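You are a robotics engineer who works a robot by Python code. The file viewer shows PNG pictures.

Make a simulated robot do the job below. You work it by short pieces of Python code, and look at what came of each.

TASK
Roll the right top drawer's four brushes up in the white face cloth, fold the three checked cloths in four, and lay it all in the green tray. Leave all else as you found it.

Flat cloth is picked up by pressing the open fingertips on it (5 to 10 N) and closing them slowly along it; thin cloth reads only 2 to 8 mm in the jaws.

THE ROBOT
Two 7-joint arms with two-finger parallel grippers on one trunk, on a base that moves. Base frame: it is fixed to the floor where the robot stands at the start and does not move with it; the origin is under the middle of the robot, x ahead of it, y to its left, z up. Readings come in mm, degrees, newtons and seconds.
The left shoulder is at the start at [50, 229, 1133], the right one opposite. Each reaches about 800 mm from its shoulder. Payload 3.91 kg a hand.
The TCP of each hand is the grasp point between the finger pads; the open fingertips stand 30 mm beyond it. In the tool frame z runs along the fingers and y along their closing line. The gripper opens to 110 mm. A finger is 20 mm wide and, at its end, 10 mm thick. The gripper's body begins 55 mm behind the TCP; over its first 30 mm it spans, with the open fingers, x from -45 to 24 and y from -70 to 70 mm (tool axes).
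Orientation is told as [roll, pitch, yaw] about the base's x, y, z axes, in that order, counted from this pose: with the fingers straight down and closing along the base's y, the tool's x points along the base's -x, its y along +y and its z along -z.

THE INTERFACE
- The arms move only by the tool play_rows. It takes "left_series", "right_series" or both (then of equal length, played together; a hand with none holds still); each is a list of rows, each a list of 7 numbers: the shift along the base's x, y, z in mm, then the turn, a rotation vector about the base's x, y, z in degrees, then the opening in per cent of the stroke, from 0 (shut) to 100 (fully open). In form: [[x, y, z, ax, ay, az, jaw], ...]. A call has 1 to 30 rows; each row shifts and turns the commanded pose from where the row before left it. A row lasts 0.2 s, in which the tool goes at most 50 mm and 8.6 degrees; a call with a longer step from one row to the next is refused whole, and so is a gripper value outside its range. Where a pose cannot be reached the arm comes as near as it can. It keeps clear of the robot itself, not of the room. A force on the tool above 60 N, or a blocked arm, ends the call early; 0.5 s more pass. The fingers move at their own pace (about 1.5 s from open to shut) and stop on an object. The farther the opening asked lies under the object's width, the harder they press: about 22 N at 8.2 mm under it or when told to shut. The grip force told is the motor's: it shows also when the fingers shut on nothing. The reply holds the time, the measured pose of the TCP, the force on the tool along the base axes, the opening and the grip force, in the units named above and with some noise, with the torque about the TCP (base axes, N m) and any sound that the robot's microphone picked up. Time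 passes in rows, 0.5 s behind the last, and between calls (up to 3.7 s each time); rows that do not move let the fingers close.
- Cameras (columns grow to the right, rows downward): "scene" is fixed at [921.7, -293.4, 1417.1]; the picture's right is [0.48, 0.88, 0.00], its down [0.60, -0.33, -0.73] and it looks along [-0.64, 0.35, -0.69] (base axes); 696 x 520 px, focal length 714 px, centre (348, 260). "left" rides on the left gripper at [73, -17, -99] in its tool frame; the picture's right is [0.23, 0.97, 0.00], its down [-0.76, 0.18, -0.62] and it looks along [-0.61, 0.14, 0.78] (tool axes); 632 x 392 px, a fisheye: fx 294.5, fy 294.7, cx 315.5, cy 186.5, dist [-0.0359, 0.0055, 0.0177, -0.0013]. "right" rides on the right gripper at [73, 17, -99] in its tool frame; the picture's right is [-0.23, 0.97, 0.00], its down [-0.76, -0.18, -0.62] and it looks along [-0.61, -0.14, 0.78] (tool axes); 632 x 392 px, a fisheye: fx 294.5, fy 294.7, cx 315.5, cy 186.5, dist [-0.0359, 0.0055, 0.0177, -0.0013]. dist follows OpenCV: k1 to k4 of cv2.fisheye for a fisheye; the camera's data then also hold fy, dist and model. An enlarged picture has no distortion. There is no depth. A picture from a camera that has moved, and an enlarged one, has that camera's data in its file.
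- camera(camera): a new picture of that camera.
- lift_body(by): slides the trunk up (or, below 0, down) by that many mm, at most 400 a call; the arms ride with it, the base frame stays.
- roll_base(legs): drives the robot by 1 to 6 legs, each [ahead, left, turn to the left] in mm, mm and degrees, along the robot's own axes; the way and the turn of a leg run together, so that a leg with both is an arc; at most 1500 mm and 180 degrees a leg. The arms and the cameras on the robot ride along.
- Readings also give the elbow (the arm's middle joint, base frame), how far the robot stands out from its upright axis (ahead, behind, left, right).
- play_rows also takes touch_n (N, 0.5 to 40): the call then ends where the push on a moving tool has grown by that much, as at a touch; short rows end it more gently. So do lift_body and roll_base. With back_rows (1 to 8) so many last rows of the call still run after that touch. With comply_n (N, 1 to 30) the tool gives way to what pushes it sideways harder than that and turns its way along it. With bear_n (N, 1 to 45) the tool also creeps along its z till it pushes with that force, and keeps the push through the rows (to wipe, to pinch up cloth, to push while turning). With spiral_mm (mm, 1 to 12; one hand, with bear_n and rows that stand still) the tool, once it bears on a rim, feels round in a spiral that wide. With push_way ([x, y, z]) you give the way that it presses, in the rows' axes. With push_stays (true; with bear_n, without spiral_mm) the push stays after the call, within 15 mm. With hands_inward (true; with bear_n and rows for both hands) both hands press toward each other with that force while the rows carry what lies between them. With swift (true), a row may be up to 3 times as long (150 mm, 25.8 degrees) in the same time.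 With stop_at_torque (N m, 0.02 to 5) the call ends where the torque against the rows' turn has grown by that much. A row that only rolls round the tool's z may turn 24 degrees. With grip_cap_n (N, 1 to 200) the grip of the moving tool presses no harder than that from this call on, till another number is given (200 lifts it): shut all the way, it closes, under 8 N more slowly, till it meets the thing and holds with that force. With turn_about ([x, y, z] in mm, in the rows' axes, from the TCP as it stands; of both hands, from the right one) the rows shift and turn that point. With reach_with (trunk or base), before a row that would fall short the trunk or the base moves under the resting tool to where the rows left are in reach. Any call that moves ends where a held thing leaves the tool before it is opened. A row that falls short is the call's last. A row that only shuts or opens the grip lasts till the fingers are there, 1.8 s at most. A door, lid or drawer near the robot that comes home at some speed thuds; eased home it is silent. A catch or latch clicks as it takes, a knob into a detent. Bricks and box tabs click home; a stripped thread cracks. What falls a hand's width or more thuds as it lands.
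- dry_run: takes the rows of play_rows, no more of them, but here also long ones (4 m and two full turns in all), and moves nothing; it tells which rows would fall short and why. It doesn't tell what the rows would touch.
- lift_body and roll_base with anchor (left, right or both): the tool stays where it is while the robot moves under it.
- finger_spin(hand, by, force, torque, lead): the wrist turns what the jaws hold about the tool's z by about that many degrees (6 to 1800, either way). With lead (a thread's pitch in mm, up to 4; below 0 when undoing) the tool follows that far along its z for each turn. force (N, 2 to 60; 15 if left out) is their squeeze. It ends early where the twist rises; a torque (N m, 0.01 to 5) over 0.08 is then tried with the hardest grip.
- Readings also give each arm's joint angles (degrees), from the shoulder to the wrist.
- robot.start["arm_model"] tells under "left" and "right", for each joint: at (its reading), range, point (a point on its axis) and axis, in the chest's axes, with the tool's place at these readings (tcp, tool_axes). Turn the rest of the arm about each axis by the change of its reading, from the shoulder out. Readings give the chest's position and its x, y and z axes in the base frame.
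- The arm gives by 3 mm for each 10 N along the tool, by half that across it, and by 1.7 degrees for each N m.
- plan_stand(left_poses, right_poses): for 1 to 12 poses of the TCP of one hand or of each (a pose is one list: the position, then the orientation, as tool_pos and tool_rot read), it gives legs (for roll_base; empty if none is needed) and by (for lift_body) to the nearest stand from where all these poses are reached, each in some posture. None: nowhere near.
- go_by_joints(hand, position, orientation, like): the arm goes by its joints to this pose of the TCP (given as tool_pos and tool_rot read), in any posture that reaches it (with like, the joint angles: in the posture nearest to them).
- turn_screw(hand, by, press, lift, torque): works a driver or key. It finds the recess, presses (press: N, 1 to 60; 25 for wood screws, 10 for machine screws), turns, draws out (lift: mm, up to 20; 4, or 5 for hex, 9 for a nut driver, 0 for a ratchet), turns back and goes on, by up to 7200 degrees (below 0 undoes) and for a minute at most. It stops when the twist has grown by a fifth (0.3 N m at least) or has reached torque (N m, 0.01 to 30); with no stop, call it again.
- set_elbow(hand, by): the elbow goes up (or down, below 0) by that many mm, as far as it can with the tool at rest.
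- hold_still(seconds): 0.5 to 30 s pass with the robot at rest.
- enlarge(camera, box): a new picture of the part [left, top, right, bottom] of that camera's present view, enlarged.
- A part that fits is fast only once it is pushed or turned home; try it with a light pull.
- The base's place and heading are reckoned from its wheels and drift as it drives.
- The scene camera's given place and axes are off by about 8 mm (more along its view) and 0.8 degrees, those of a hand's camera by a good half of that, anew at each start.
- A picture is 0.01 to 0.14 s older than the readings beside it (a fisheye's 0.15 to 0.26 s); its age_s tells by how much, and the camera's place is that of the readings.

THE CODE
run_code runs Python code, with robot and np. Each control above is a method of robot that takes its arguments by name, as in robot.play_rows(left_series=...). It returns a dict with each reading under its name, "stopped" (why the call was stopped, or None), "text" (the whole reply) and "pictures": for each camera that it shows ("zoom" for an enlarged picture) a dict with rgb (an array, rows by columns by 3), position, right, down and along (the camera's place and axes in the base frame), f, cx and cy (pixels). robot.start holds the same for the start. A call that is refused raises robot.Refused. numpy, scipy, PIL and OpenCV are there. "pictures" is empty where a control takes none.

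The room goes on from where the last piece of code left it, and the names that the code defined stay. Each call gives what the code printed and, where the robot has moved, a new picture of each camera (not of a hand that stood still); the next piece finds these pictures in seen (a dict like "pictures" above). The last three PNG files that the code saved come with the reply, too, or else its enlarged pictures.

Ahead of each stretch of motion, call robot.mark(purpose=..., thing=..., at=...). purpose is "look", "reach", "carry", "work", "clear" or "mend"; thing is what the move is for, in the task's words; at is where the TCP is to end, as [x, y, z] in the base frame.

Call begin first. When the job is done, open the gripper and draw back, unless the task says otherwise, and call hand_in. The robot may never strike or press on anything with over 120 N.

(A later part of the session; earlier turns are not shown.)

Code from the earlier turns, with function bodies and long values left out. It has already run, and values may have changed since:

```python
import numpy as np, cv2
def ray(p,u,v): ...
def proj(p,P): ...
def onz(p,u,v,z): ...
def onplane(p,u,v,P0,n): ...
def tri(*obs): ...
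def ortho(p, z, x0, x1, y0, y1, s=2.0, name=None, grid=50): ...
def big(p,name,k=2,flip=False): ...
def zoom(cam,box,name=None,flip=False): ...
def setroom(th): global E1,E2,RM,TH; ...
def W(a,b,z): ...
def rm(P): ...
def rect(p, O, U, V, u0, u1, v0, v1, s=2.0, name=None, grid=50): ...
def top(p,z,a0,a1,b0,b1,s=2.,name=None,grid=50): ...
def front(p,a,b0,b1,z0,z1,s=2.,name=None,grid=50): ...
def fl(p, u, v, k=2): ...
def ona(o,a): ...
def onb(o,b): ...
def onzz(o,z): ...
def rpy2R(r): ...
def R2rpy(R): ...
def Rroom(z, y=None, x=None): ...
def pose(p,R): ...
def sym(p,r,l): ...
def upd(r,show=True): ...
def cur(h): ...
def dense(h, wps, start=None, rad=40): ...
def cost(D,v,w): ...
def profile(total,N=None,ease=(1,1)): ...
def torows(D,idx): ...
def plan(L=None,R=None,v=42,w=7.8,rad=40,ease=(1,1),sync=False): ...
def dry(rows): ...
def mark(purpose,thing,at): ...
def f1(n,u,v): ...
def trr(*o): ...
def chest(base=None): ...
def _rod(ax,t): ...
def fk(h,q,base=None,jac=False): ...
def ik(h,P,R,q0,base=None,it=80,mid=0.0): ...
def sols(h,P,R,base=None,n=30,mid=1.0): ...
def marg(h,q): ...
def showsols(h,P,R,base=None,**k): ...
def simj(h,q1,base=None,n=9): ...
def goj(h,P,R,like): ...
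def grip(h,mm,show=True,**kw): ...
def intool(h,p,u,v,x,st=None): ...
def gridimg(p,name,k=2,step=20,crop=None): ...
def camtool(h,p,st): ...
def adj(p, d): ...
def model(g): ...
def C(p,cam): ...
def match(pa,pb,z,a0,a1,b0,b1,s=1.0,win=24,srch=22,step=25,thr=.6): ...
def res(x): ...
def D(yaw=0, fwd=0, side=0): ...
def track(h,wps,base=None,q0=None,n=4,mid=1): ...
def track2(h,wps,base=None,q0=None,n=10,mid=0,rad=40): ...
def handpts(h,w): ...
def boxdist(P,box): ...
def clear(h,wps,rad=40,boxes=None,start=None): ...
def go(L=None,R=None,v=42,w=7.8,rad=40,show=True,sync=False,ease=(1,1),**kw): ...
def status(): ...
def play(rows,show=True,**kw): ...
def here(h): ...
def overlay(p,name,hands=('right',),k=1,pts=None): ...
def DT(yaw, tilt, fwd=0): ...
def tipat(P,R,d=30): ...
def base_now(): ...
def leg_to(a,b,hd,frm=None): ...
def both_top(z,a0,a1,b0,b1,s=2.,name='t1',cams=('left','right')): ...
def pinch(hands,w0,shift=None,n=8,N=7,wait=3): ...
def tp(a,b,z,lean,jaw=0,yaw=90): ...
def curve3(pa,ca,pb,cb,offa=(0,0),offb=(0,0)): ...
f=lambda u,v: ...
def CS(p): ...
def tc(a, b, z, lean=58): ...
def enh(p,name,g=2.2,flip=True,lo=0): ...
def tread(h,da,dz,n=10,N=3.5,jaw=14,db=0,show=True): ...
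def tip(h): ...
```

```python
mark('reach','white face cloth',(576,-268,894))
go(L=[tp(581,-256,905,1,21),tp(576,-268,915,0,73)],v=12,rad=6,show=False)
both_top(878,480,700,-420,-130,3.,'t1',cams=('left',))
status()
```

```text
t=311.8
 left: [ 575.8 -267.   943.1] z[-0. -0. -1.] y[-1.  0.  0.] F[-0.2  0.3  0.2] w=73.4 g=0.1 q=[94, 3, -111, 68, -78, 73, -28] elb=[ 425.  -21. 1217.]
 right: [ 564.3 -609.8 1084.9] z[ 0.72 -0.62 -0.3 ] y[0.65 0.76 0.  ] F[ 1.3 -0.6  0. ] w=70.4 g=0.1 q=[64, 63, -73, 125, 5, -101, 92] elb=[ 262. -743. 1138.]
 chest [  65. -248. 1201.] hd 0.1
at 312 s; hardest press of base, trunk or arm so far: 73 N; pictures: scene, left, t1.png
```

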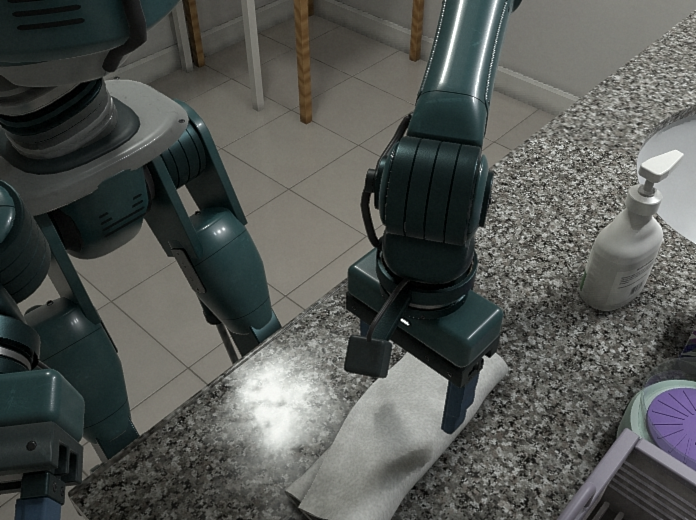

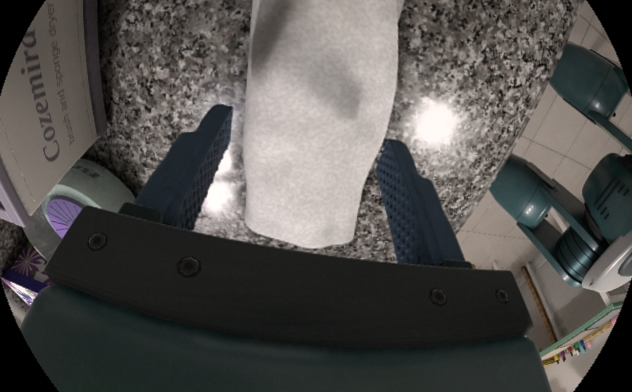

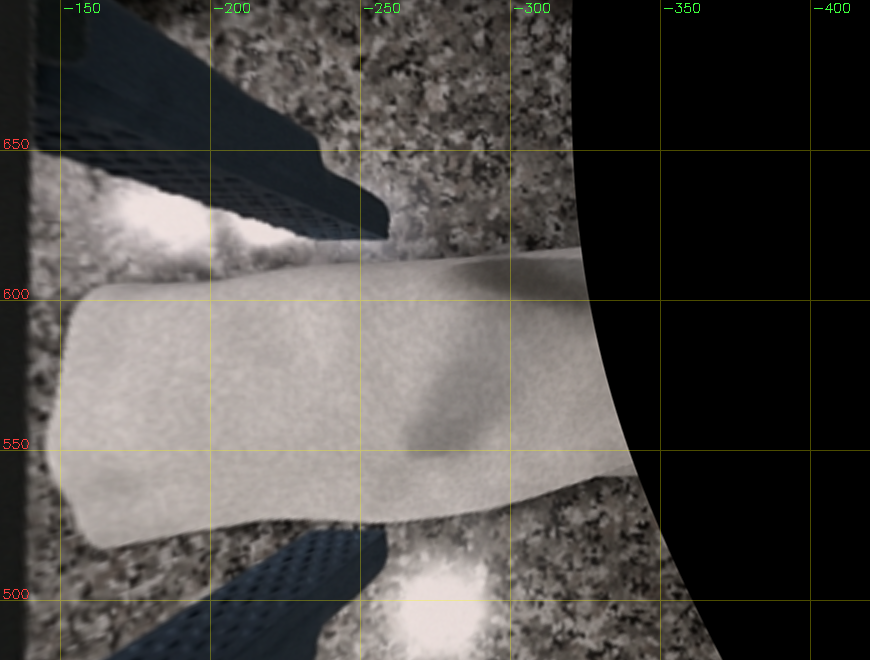

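```python
go(L=[tp(578,-268,895,0,74,94),tp(578,-268,863.5,0,74,94)],v=12,rad=6,show=False)
p=zoom('left',[200,0,460,200],'z1',flip=True)
r=play({'left_series':[[0,0,0,0,0,0,j/1.1] for j in (68,62,56,50)]},grip_cap_n=10)
p=zoom('left',[200,0,460,200],'z3',flip=True)
p=zoom('scene',[260,300,540,520],'z2')
```

```text
t=315.6
 left: [ 577.3 -268.2  894.5] z[-0. -0. -1.] y[-1.   -0.07  0.  ] F[-0.8 -0.5  2.2] w=50.0 g=0.9 q=[89, 1, -113, 64, -80, 69, -25] elb=[ 424.  -31. 1188.]
 right: [ 564.2 -609.8 1085. ] z[ 0.72 -0.62 -0.3 ] y[0.65 0.76 0.  ] F[ 1.3 -0.6  0.1] w=70.4 g=0.1 q=[64, 63, -73, 125, 5, -101, 92] elb=[ 262. -743. 1138.]
 chest [  65. -248. 1201.] hd 0.1
at 316 s; hardest press of base, trunk or arm so far: 73 N; pictures: scene, left, z1.png, z3.png, z2.png
```

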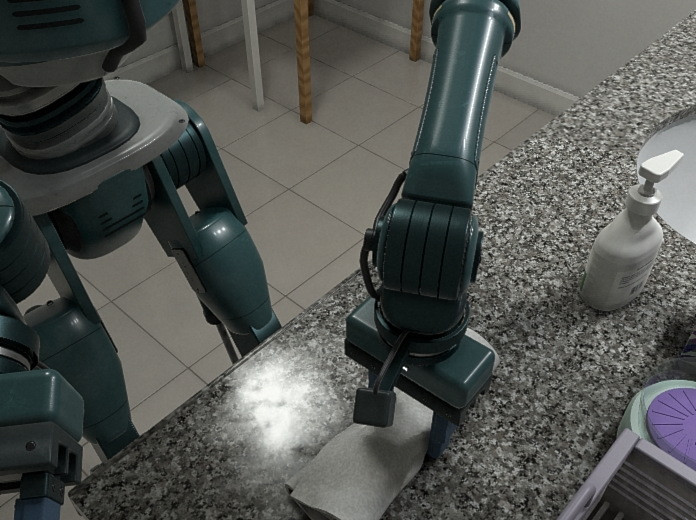

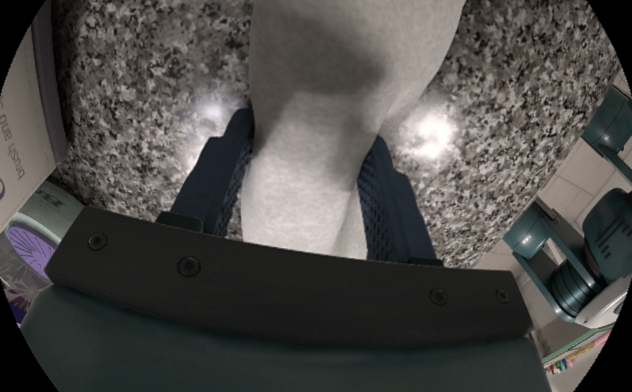

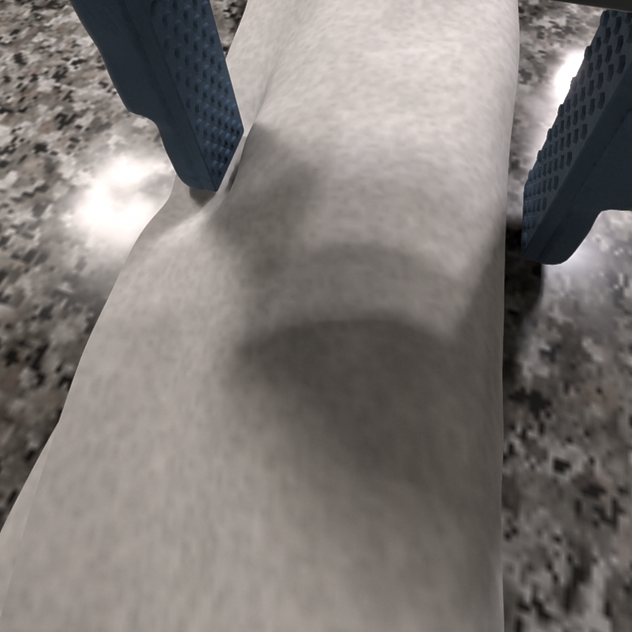

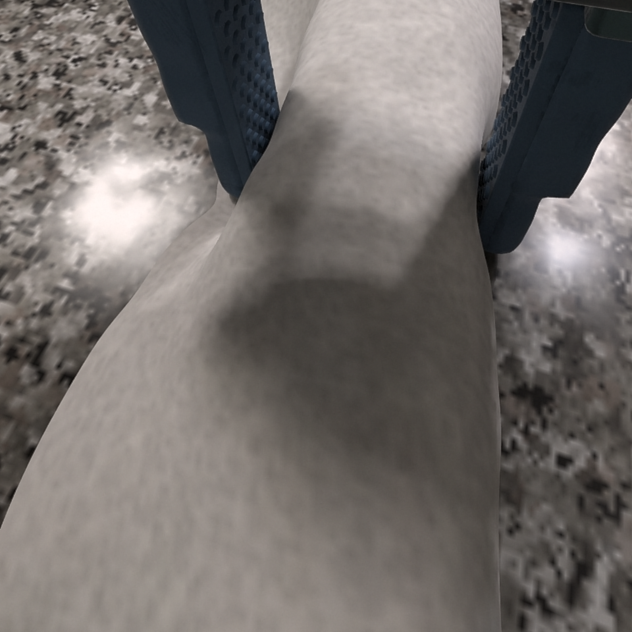

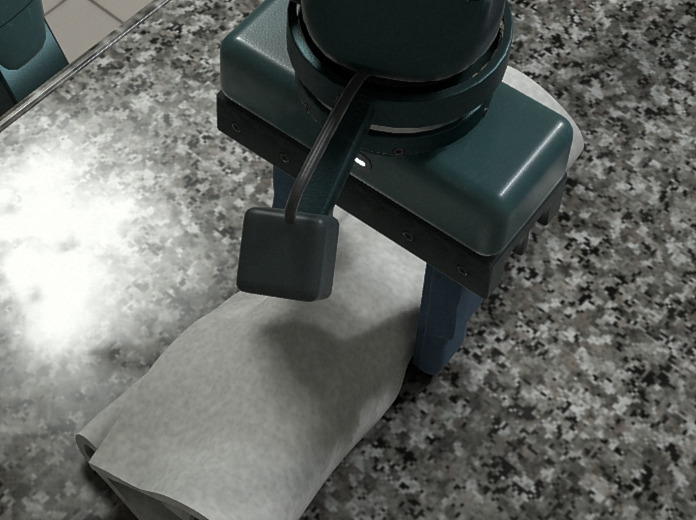

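```python
mark('carry','white face cloth',(515,-268,896))
go(L=[tp(574,-268,866,0,47,94),tp(515,-268,866,0,47,85)],v=14,rad=4,show=False)
mark('clear','white face cloth',(522,-262,945))
go(L=[tp(514,-268,868,0,76,85)],v=8,show=False)
go(L=[tp(514,-268,900,0,76,85),tp(530,-258,915,-8,40,85)],v=18,rad=8)
both_top(878,420,640,-420,-130,3.,'t1',cams=('left',))
p=zoom('scene',[200,270,500,520],'z2')
```

```text
t=320.2
 left: [ 534.  -258.9  946.1] z[-0.14 -0.   -0.99] y[-0.99  0.09  0.14] F[-0.3  0.2  0.1] w=53.4 g=0.1 q=[94, 6, -108, 74, -74, 77, -31] elb=[ 425.   -3. 1215.]
 right: [ 564.3 -609.8 1085. ] z[ 0.72 -0.62 -0.3 ] y[0.65 0.76 0.  ] F[ 1.  -0.5  0.1] w=70.4 g=0.0 q=[64, 63, -73, 125, 5, -101, 92] elb=[ 262. -743. 1138.]
 chest [  65. -248. 1201.] hd 0.1
at 320 s; hardest press of base, trunk or arm so far: 73 N; pictures: scene, left, t1.png, z2.png
```

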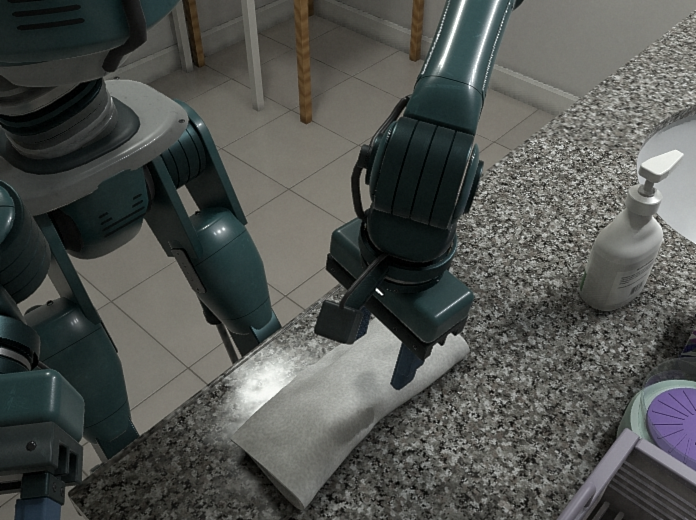

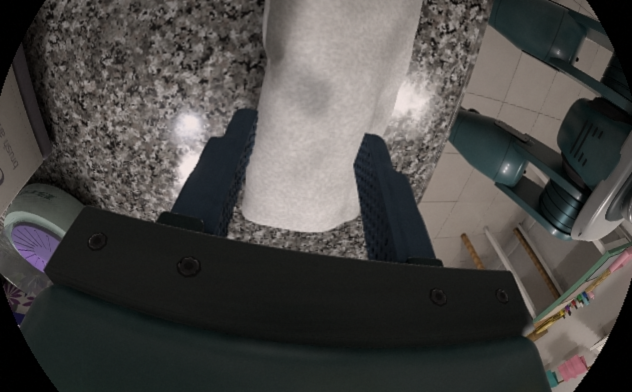

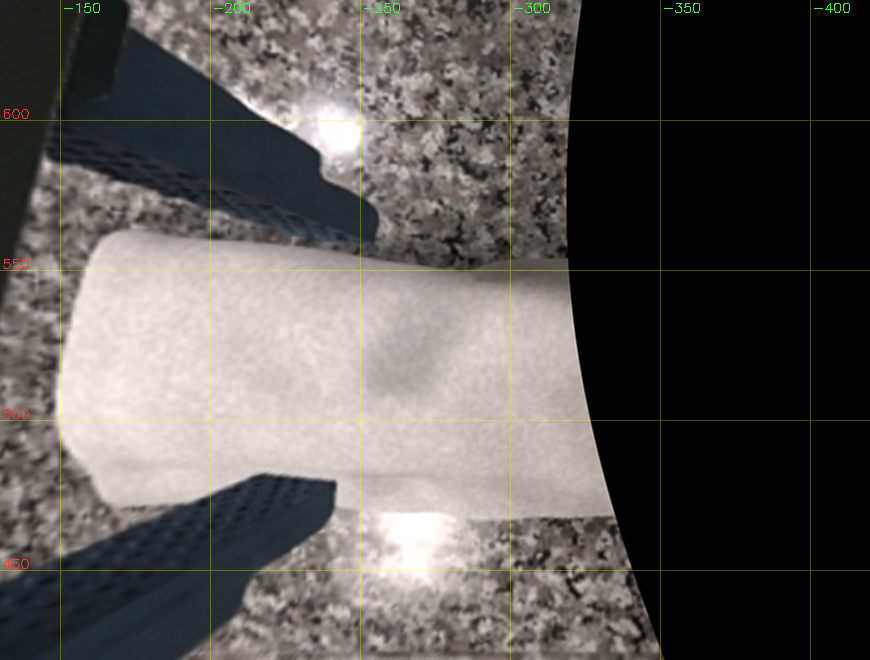

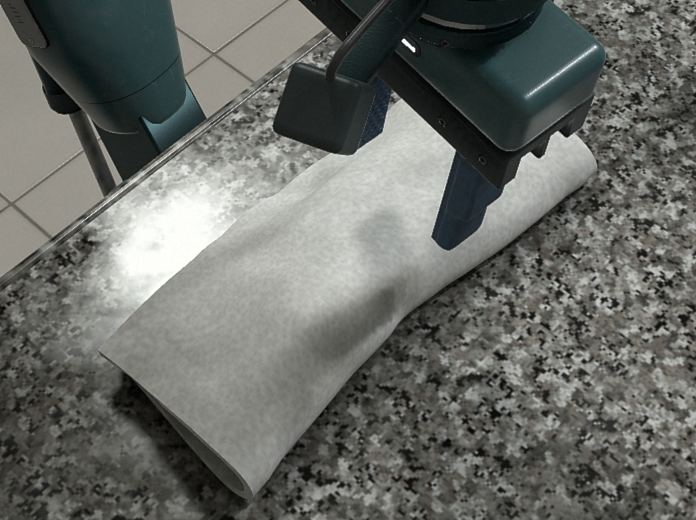

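```python
mark('reach','white face cloth',tc(455,-290,865)[0])
play({'left_series':[[0,0,0,0,0,0,21/1.1]]},show=False,grip_cap_n=200)
def tco(a,b,z,j,lean=58):
    s,c=np.sin(np.radians(lean)),np.cos(np.radians(lean)); return tp(a+(10+j/2)*c,b,z+(10+j/2)*s,lean,j)
R1=[((520,-480,1000),D(60,52,-5),30),tp(468,-400,925,55,18),tco(452,-310,872,18,56),tco(455,-292,864,18,56)]
Q,E=track2('right',R1); print(np.round(Q[::5]).astype(int),np.round(E[::5],1))
go(R=R1,v=38,w=8,rad=30)
enh(zoom('right',[150,0,400,220]),'z1',1.6,lo=10)
```

```text
[[  64   63  -73  125    5 -101   92]
 [  66   67  -84  134    5  -85   60]
 [  72   65  -91  136   20  -75   20]
 [  68   58  -98  140    8  -83   16]
 [  65   48 -105  140   -1  -92   10]
 [  61   37 -106  135   -4  -98   12]
 [  58   28 -106  129   -5 -101   13]
 [  58   25 -106  126   -5 -102   13]
 [  57   23 -106  125   -5 -102   13]] [0.  0.  0.  0.  0.  0.  0.1 0.  0. ]
t=325.8
 left: [ 534.4 -258.8  945.5] z[-0.14 -0.01 -0.99] y[-0.99  0.09  0.14] F[-0.4  0.1  0.1] w=21.2 g=0.1 q=[94, 6, -108, 74, -74, 77, -31] elb=[ 425.   -2. 1215.]
 right: [ 440.7 -292.   896.7] z[ 0.83 -0.   -0.56] y[-0.56  0.   -0.83] F[ 0.8 -0.6 -0.3] w=18.4 g=0.1 q=[57, 23, -105, 124, -6, -102, 13] elb=[ 357. -582. 1037.]
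 chest [  65. -248. 1202.] hd 0.1
at 326 s; hardest press of base, trunk or arm so far: 73 N; pictures: scene, right, left, z1.png
```

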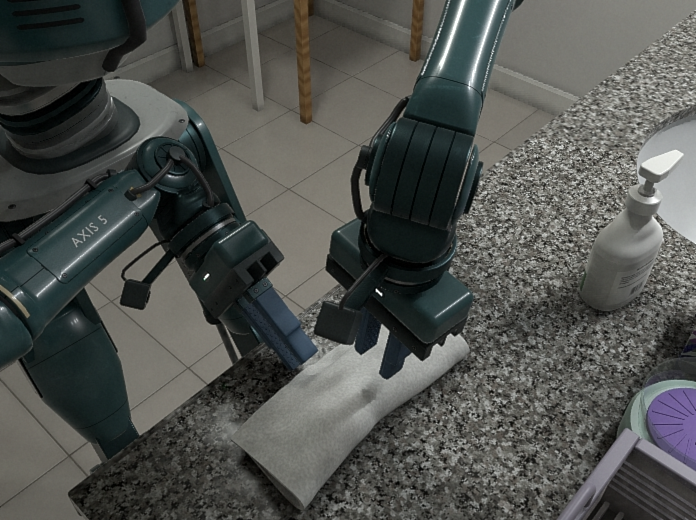

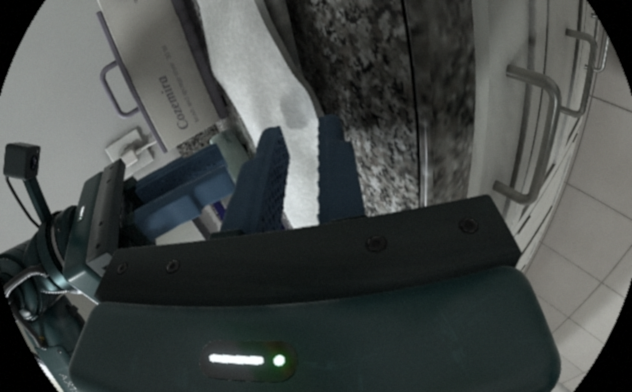

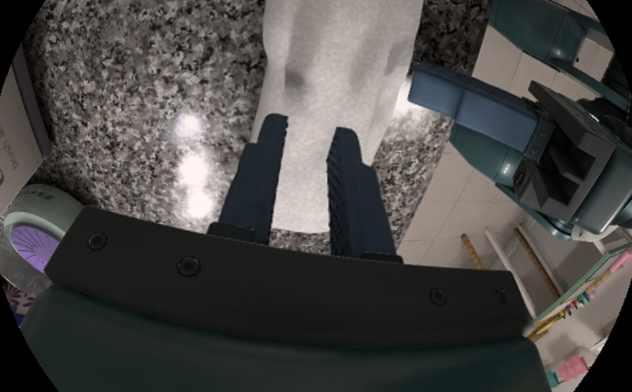

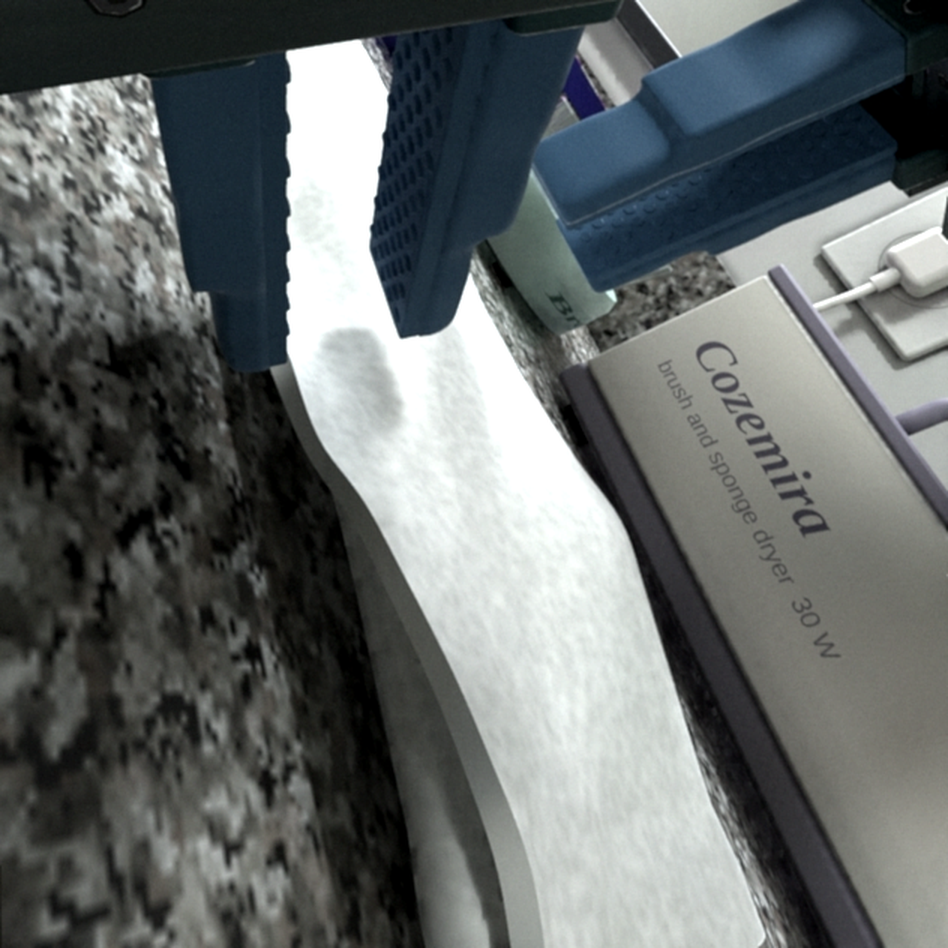

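```python
pz=C(zoom('right',[150,0,400,220]),'right')
g=lambda u,v:(pz,631-u/1.5,631-v/1.5)
print('fold base',[onzz(g(*q),863) for q in [(345,540),(365,640),(385,740),(415,900)]])
for z in (865,875,885): print(z,'edge',[onzz(g(*q),z) for q in [(280,370),(330,470),(410,620),(480,780),(520,930)]])
both_top(878,420,640,-420,-130,3.,'t1',cams=('left',))
```

```text
fold base [array([ 482.8, -325.2,  863. ]), array([ 481.2, -341.1,  863. ]), array([ 479.9, -354.7,  863. ]), array([ 477.5, -373. ,  863. ])]
865 edge [array([ 470., -297.,  865.]), array([ 479.8, -314. ,  865. ]), array([ 495.8, -338.3,  865. ]), array([ 505.8, -362.5,  865. ]), array([ 504.4, -381.3,  865. ])]
875 edge [array([ 451.9, -306.3,  875. ]), array([ 460.3, -320.9,  875. ]), array([ 474.1, -341.7,  875. ]), array([ 482.6, -362.5,  875. ]), array([ 481.5, -378.6,  875. ])]
885 edge [array([ 433.8, -315.6,  885. ]), array([ 440.9, -327.8,  885. ]), array([ 452.4, -345.2,  885. ]), array([ 459.5, -362.5,  885. ]), array([ 458.5, -376. ,  885. ])]
at 326 s; hardest press of base, trunk or arm so far: 73 N; pictures: t1.png
```

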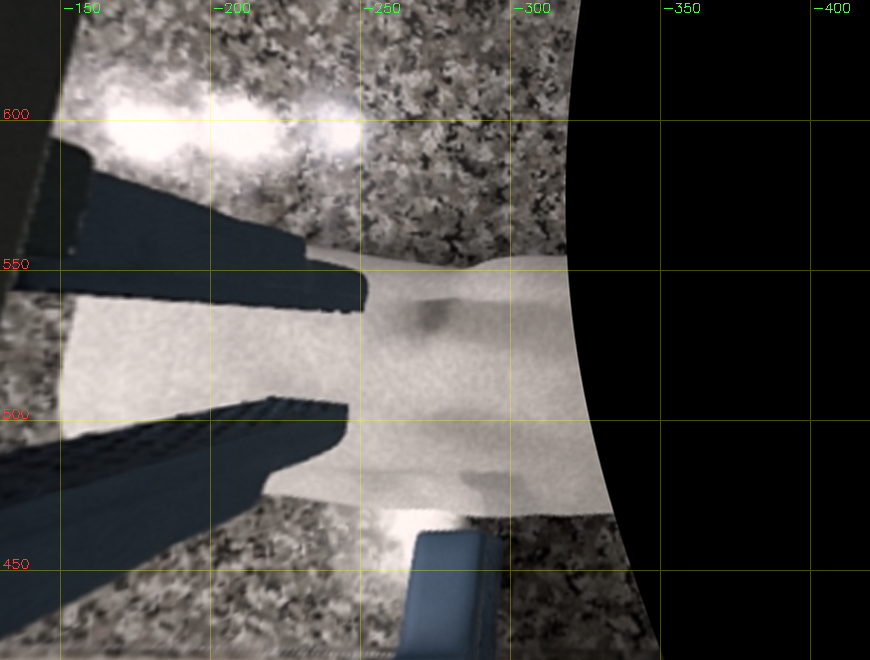

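```python
mark('work','white face cloth',tp(527,-270,892,-20,21,87)[0])
R1=[tco(455,-330,862,44,56),tco(460,-348,861,44,56),tco(470,-348,861,44,56)]
L1=[tp(527,-268,912,-18,21,87),tp(528,-270,904,-20,21,87),tp(528,-270,903,-20,21,87)]
go(L=L1,R=R1,v=14,rad=6,sync=True,show=False)
r=play({'left_series':[[0,0,-3.5,0,0,0,21/1.1]]*5},touch_n=2.5); print(tip('left'))
enh(zoom('right',[150,0,400,220]),'z1',1.5,lo=10)
p=zoom('scene',[180,270,480,520],'z2')
```

```text
t=329.3 STOP: stopped in row 5 (left hand): the force on the tool changed by as much as was asked; the commanded pose now lies on the row's line, as far along as the tool got
 left: [ 538.2 -269.1  918.9] z[-0.34  0.   -0.94] y[-0.94  0.05  0.34] F[-0.2  0.4  1.7] w=21.2 g=0.2 q=[87, -1, -107, 56, -67, 86, -40] elb=[ 424.  -42. 1177.]
 right: [ 463.1 -348.8  904.5] z[ 0.83 -0.   -0.56] y[-0.56  0.   -0.83] F[ 0.6 -0.2 -0.6] w=44.4 g=0.1 q=[61, 36, -106, 129, -4, -94, 13] elb=[ 342. -641. 1067.]
 chest [  65. -248. 1201.] hd 0.1
[ 528.1 -269.   890.7]
at 329 s; hardest press of base, trunk or arm so far: 73 N; pictures: scene, right, left, z1.png, z2.png
```

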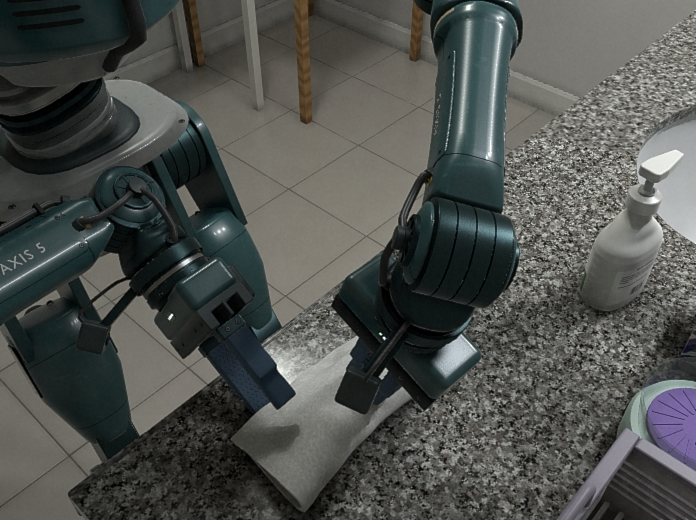

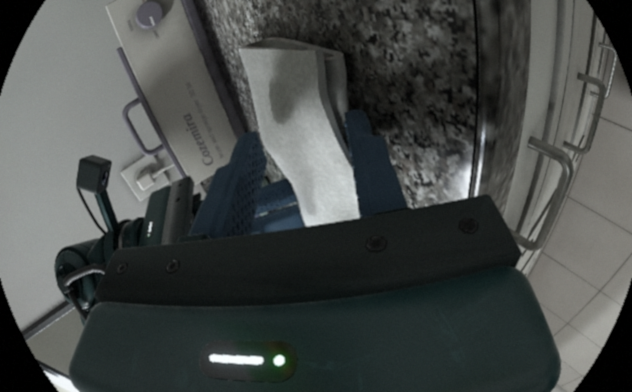

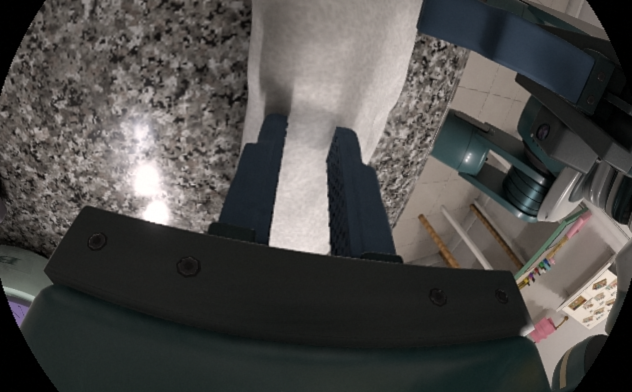

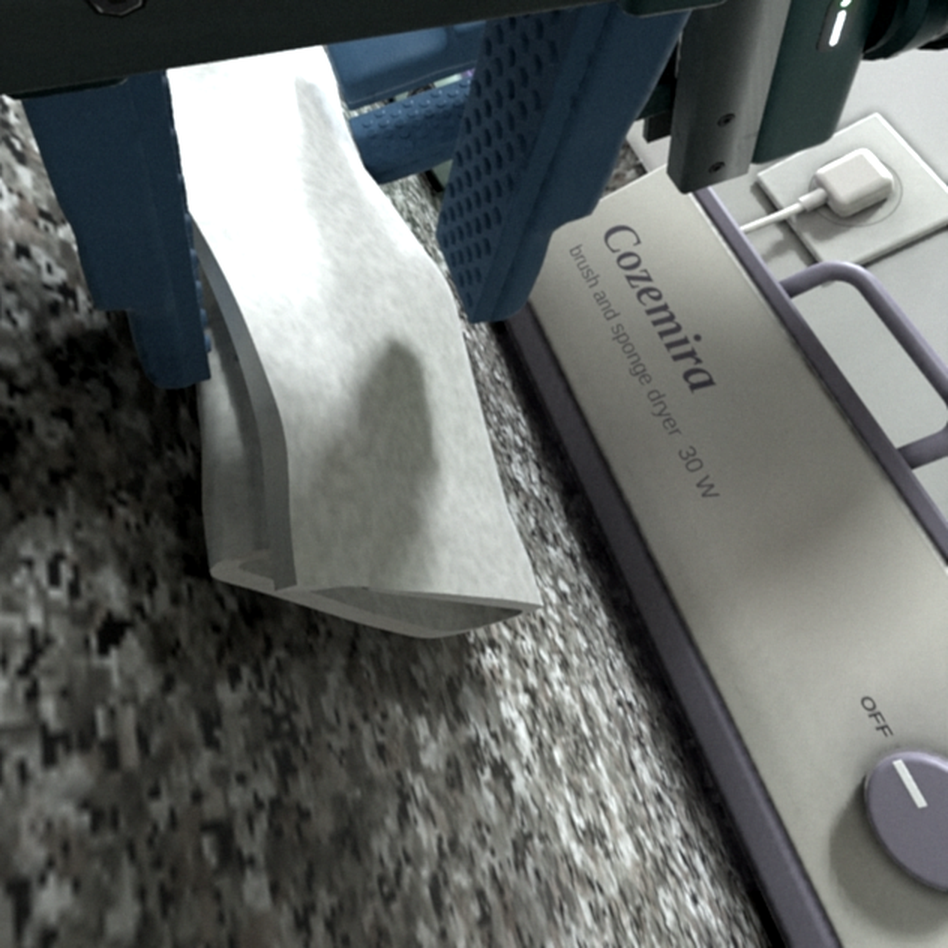

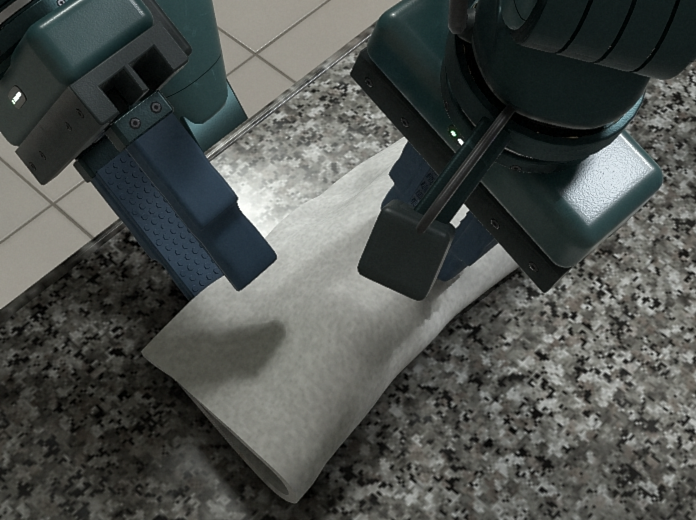

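```python
mark('work','white face cloth',tco(503,-312,873,44,56)[0])
go(R=[tco(472,-340,868,44,56),tco(476,-314,866,44,56),tco(480,-312,863,44,56),tco(503,-312,872,44,56)],v=7,rad=3)
enh(zoom('right',[150,0,400,220]),'z1',1.5,lo=10)
p=zoom('scene',[180,270,480,520],'z2')
both_top(885,420,640,-420,-130,3.,'t1',cams=('left',))
```

```text
t=332.2
 left: [ 538.2 -269.8  918.4] z[-0.34  0.   -0.94] y[-0.94  0.05  0.34] F[1.2 0.5 2.6] w=21.4 g=0.4 q=[87, -1, -107, 56, -67, 86, -40] elb=[ 424.  -42. 1177.]
 right: [ 495.3 -311.8  915.3] z[ 0.83 -0.   -0.56] y[-0.56  0.   -0.83] F[-0.9 -0.7 -0.1] w=44.5 g=0.4 q=[62, 29, -101, 122, 1, -93, 10] elb=[ 362. -608. 1065.]
 chest [  65. -248. 1201.] hd 0.1
at 332 s; hardest press of base, trunk or arm so far: 73 N; pictures: scene, right, z1.png, z2.png, t1.png
```

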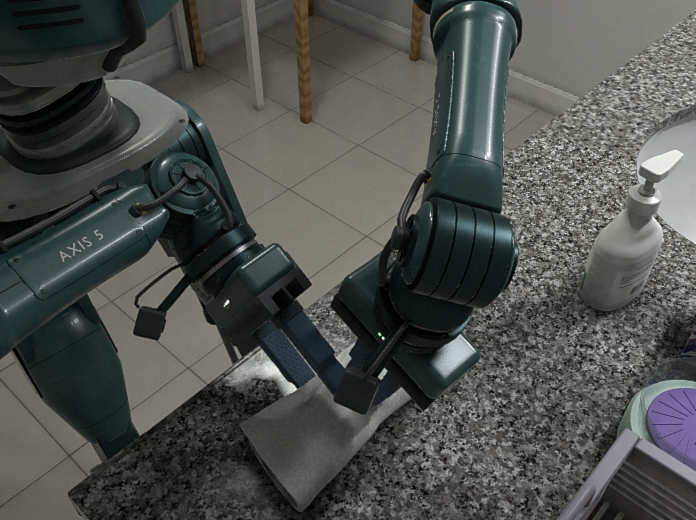

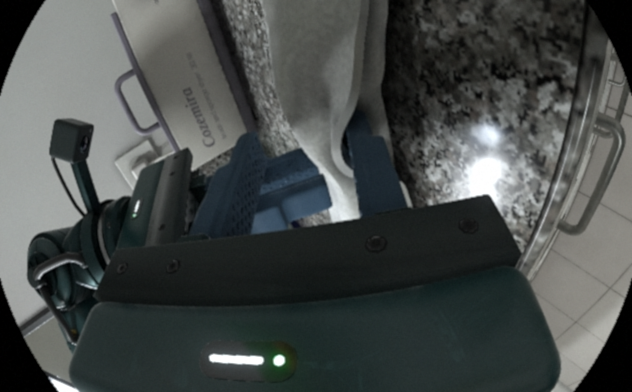

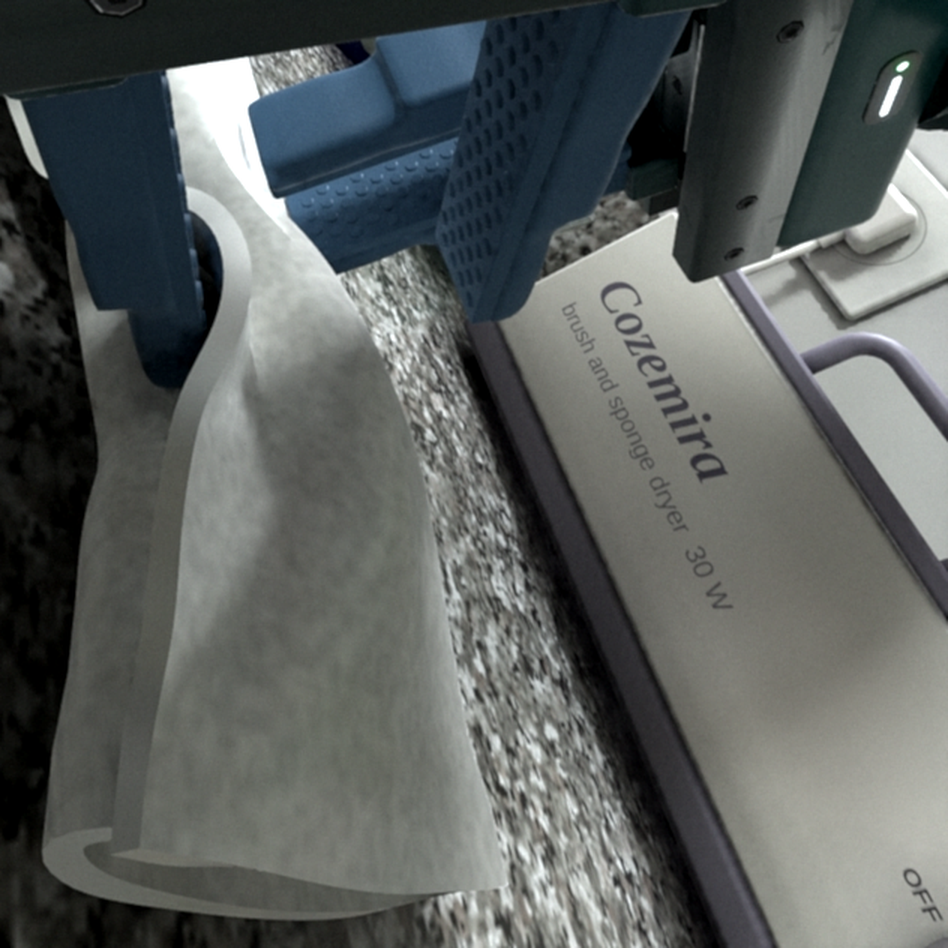

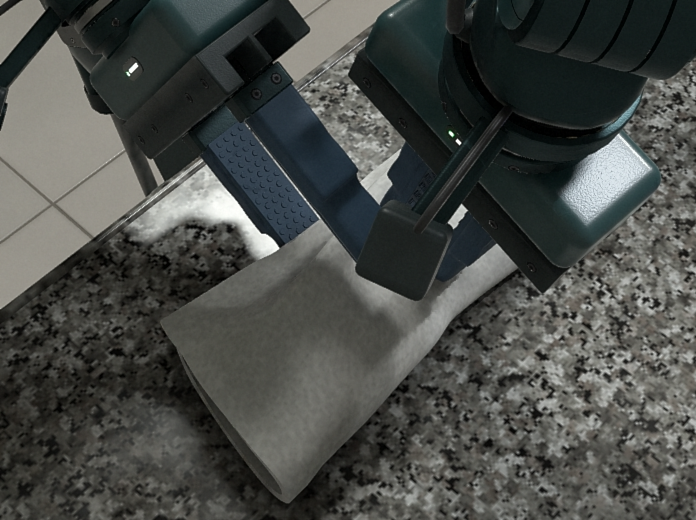

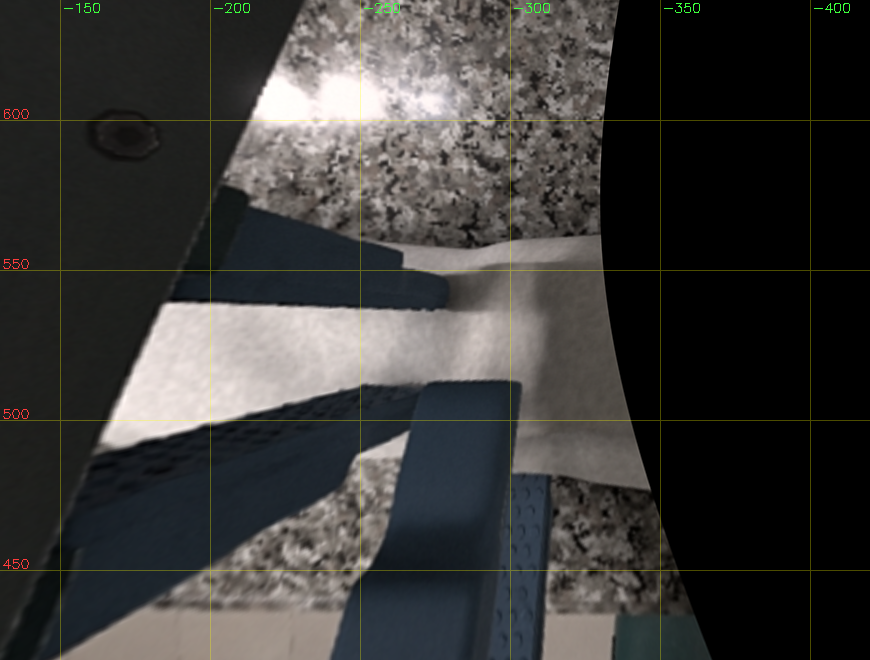

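```python
mark('work','white face cloth',tp(556,-270,886,-20,0,87)[0])
go(L=[tp(529,-270,894,-20,21,87),tp(530,-270,894,-20,0,87)],v=4,show=False)
play({'left_series':[[0,0,0,0,0,0,0]]},show=False)
r=play({'left_series':[[0,0,-2,0,0,0,0]]*5},touch_n=2.5); print(tip('left'))
enh(zoom('right',[150,0,400,220]),'z1',1.5,lo=10)
```

```text
t=335.7 STOP: stopped in row 4 (left hand): the force on the tool changed by as much as was asked; the commanded pose now lies on the row's line, as far along as the tool got
 left: [ 540.  -269.7  918. ] z[-0.35  0.   -0.94] y[-0.94  0.05  0.35] F[0.  0.1 2. ] w=0.0 g=16.9 q=[86, -2, -107, 54, -66, 87, -41] elb=[ 423.  -45. 1175.]
 right: [ 495.6 -311.6  915.2] z[ 0.83 -0.   -0.56] y[-0.56  0.   -0.83] F[ 0.4 -0.7 -0.4] w=44.4 g=0.1 q=[62, 29, -101, 122, 1, -93, 10] elb=[ 362. -608. 1065.]
 chest [  65. -248. 1201.] hd 0.1
[ 529.6 -269.6  889.9]
at 336 s; hardest press of base, trunk or arm so far: 73 N; pictures: scene, left, z1.png
```

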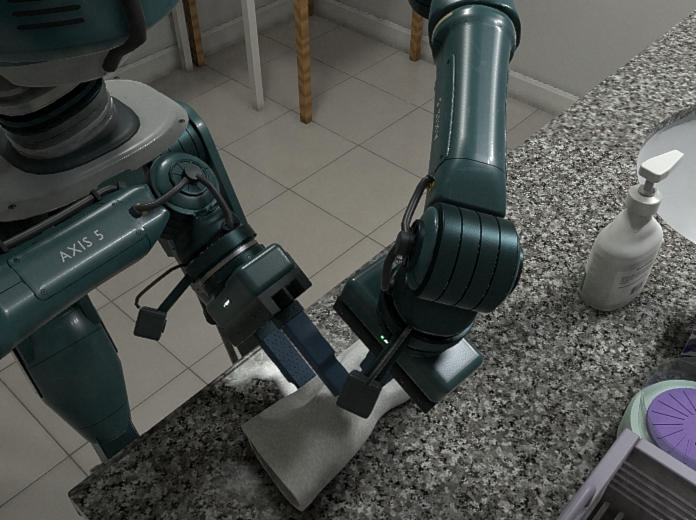

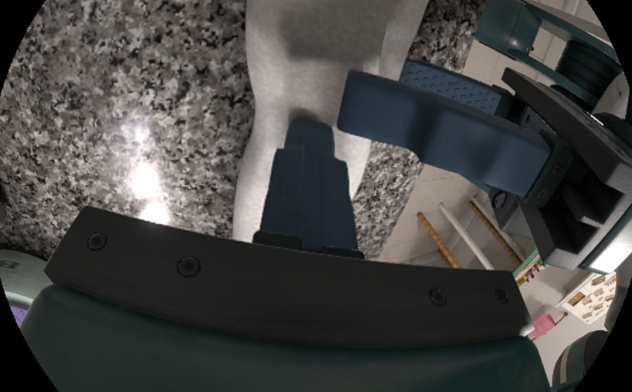

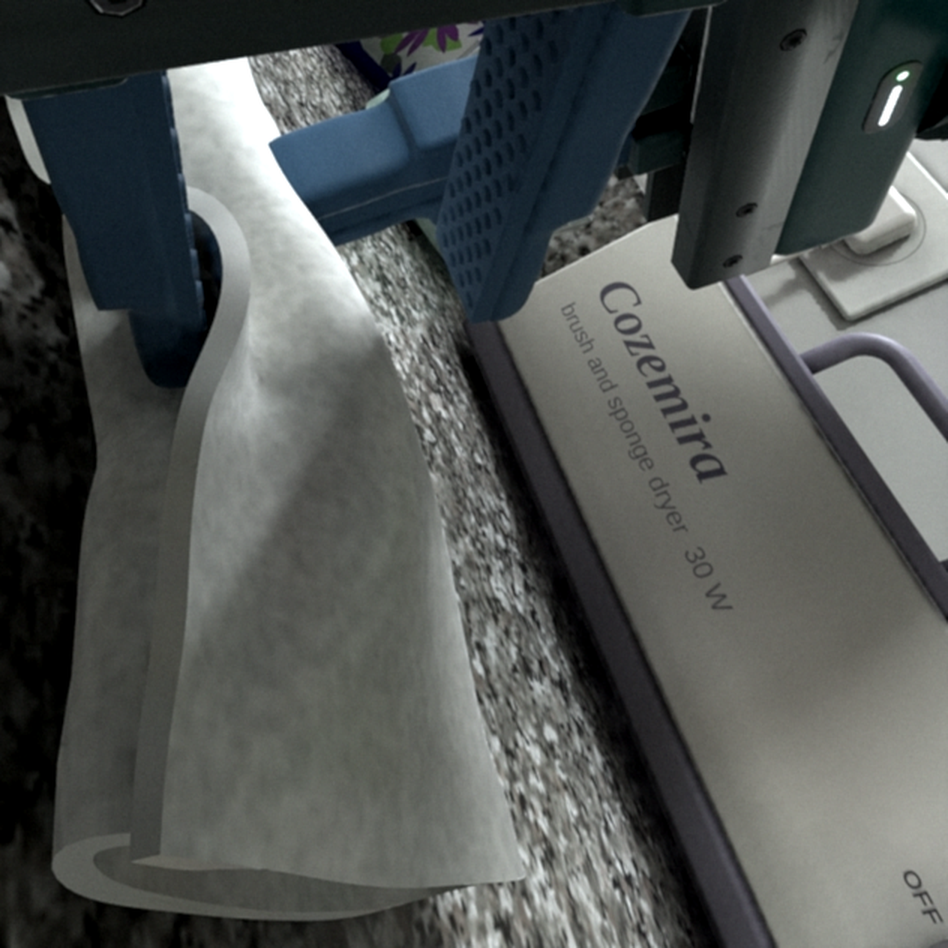

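```python
dl=RM@np.array([27,1.2,-4.5])/7; dr=RM@np.array([13,0.5,5])/7
r=play({'left_series':[[*map(float,dl),0,0,0,0]]*7,'right_series':[[*map(float,dr),0,0,0,44/1.1]]*7}); print(tip('left'))
enh(zoom('right',[150,0,400,220]),'z1',1.5,lo=10)
p=zoom('scene',[180,270,480,520],'z2')
both_top(880,420,640,-420,-130,3.,'t1',cams=('left',))
```

```text
t=337.6
 left: [ 567.  -269.   913.9] z[-0.35  0.01 -0.94] y[-0.94  0.05  0.35] F[-0.1  0.6  2.5] w=0.0 g=17.7 q=[84, -7, -107, 40, -67, 90, -49] elb=[ 418.  -73. 1165.]
 right: [ 508.9 -311.3  919.9] z[ 0.83 -0.   -0.56] y[-0.56  0.   -0.83] F[ 0.7 -0.4 -0.2] w=44.4 g=0.0 q=[63, 29, -99, 120, 2, -91, 8] elb=[ 365. -608. 1070.]
 chest [  65. -248. 1201.] hd 0.1
[ 556.5 -268.9  885.8]
at 338 s; hardest press of base, trunk or arm so far: 73 N; pictures: scene, right, left, z1.png, z2.png, t1.png
```

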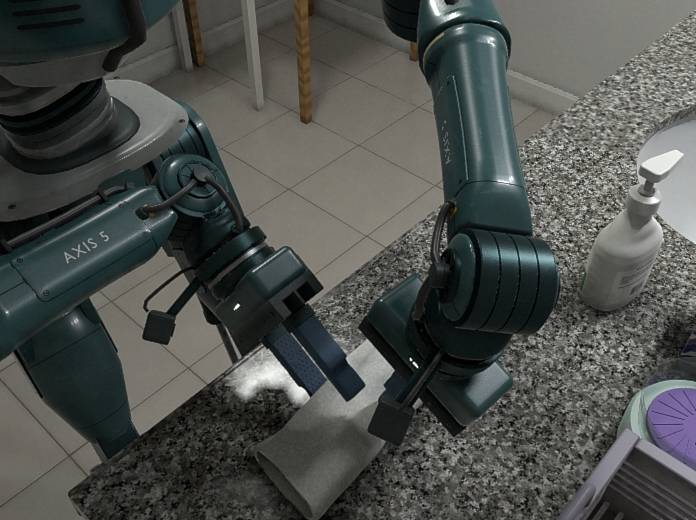

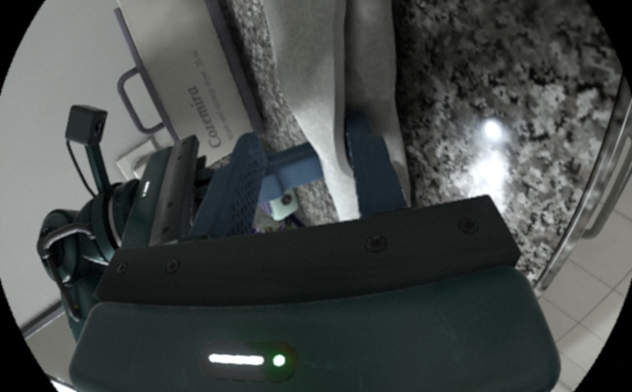

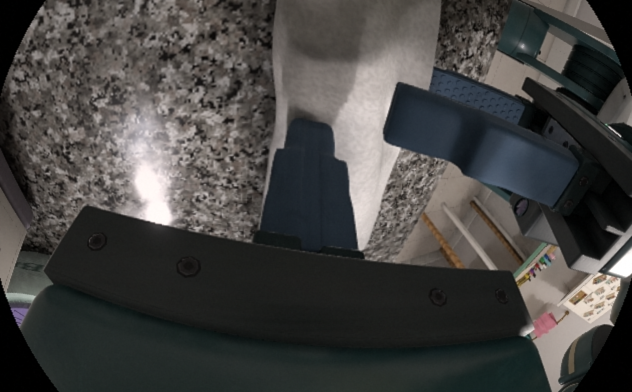

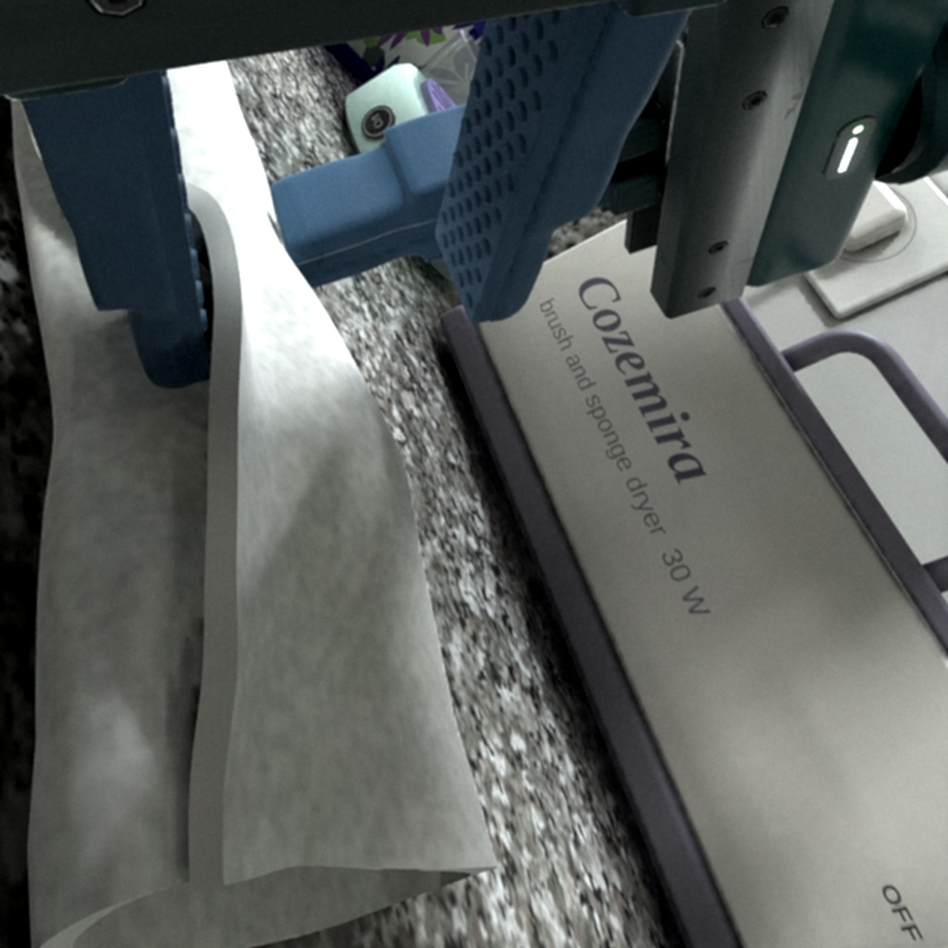

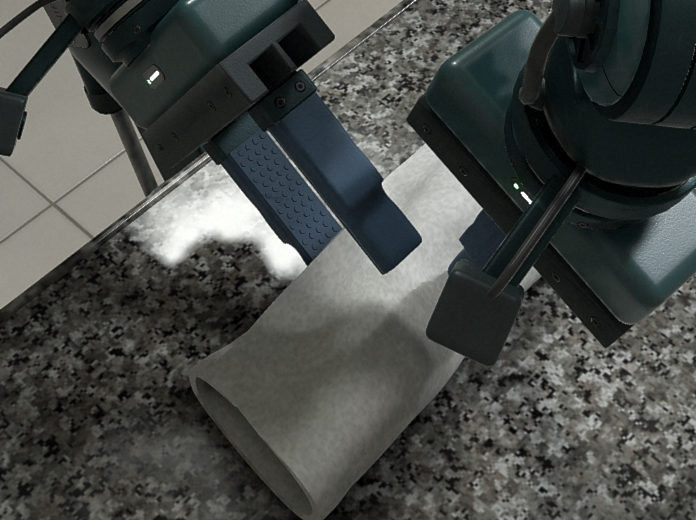

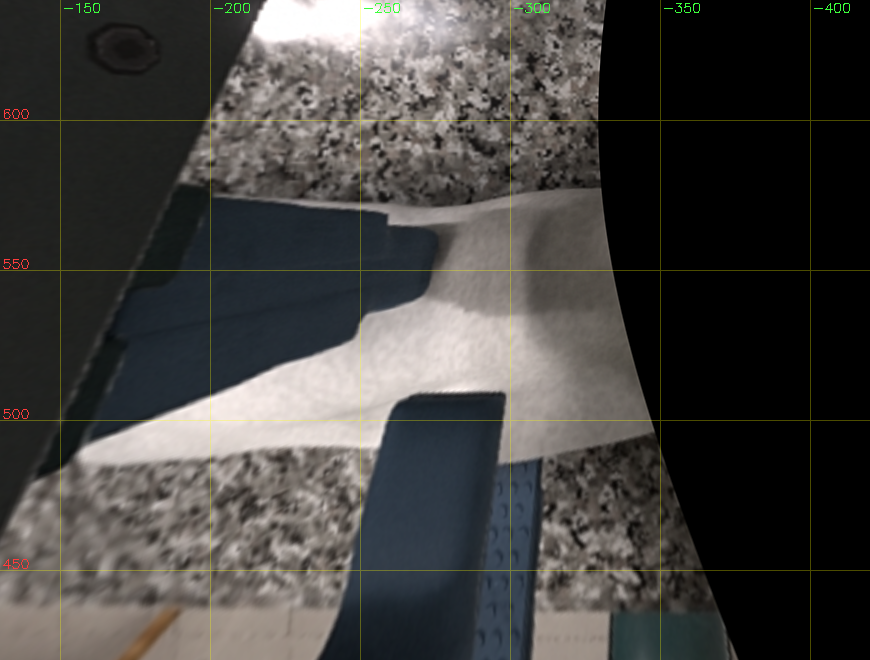

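```python
status()
import inspect
p=robot.camera(camera='scene')
from PIL import Image
Image.fromarray(p['pictures']['scene']['rgb']).save('sc.png')
for h in ['left','right']:
    q=robot.camera(camera=h)['pictures'][h]
    Image.fromarray(q['rgb'][::-1,::-1]).save(h+'.png')
```

```text
t=337.6
 left: [ 567.  -269.   913.9] z[-0.35  0.01 -0.94] y[-0.94  0.05  0.35] F[-0.1  0.6  2.5] w=0.0 g=17.7 q=[84, -7, -107, 40, -67, 90, -49] elb=[ 418.  -73. 1165.]
 right: [ 508.9 -311.3  919.9] z[ 0.83 -0.   -0.56] y[-0.56  0.   -0.83] F[ 0.7 -0.4 -0.2] w=44.4 g=0.0 q=[63, 29, -99, 120, 2, -91, 8] elb=[ 365. -608. 1070.]
 chest [  65. -248. 1201.] hd 0.1
at 338 s; hardest press of base, trunk or arm so far: 73 N; pictures: sc.png, left.png, right.png
```

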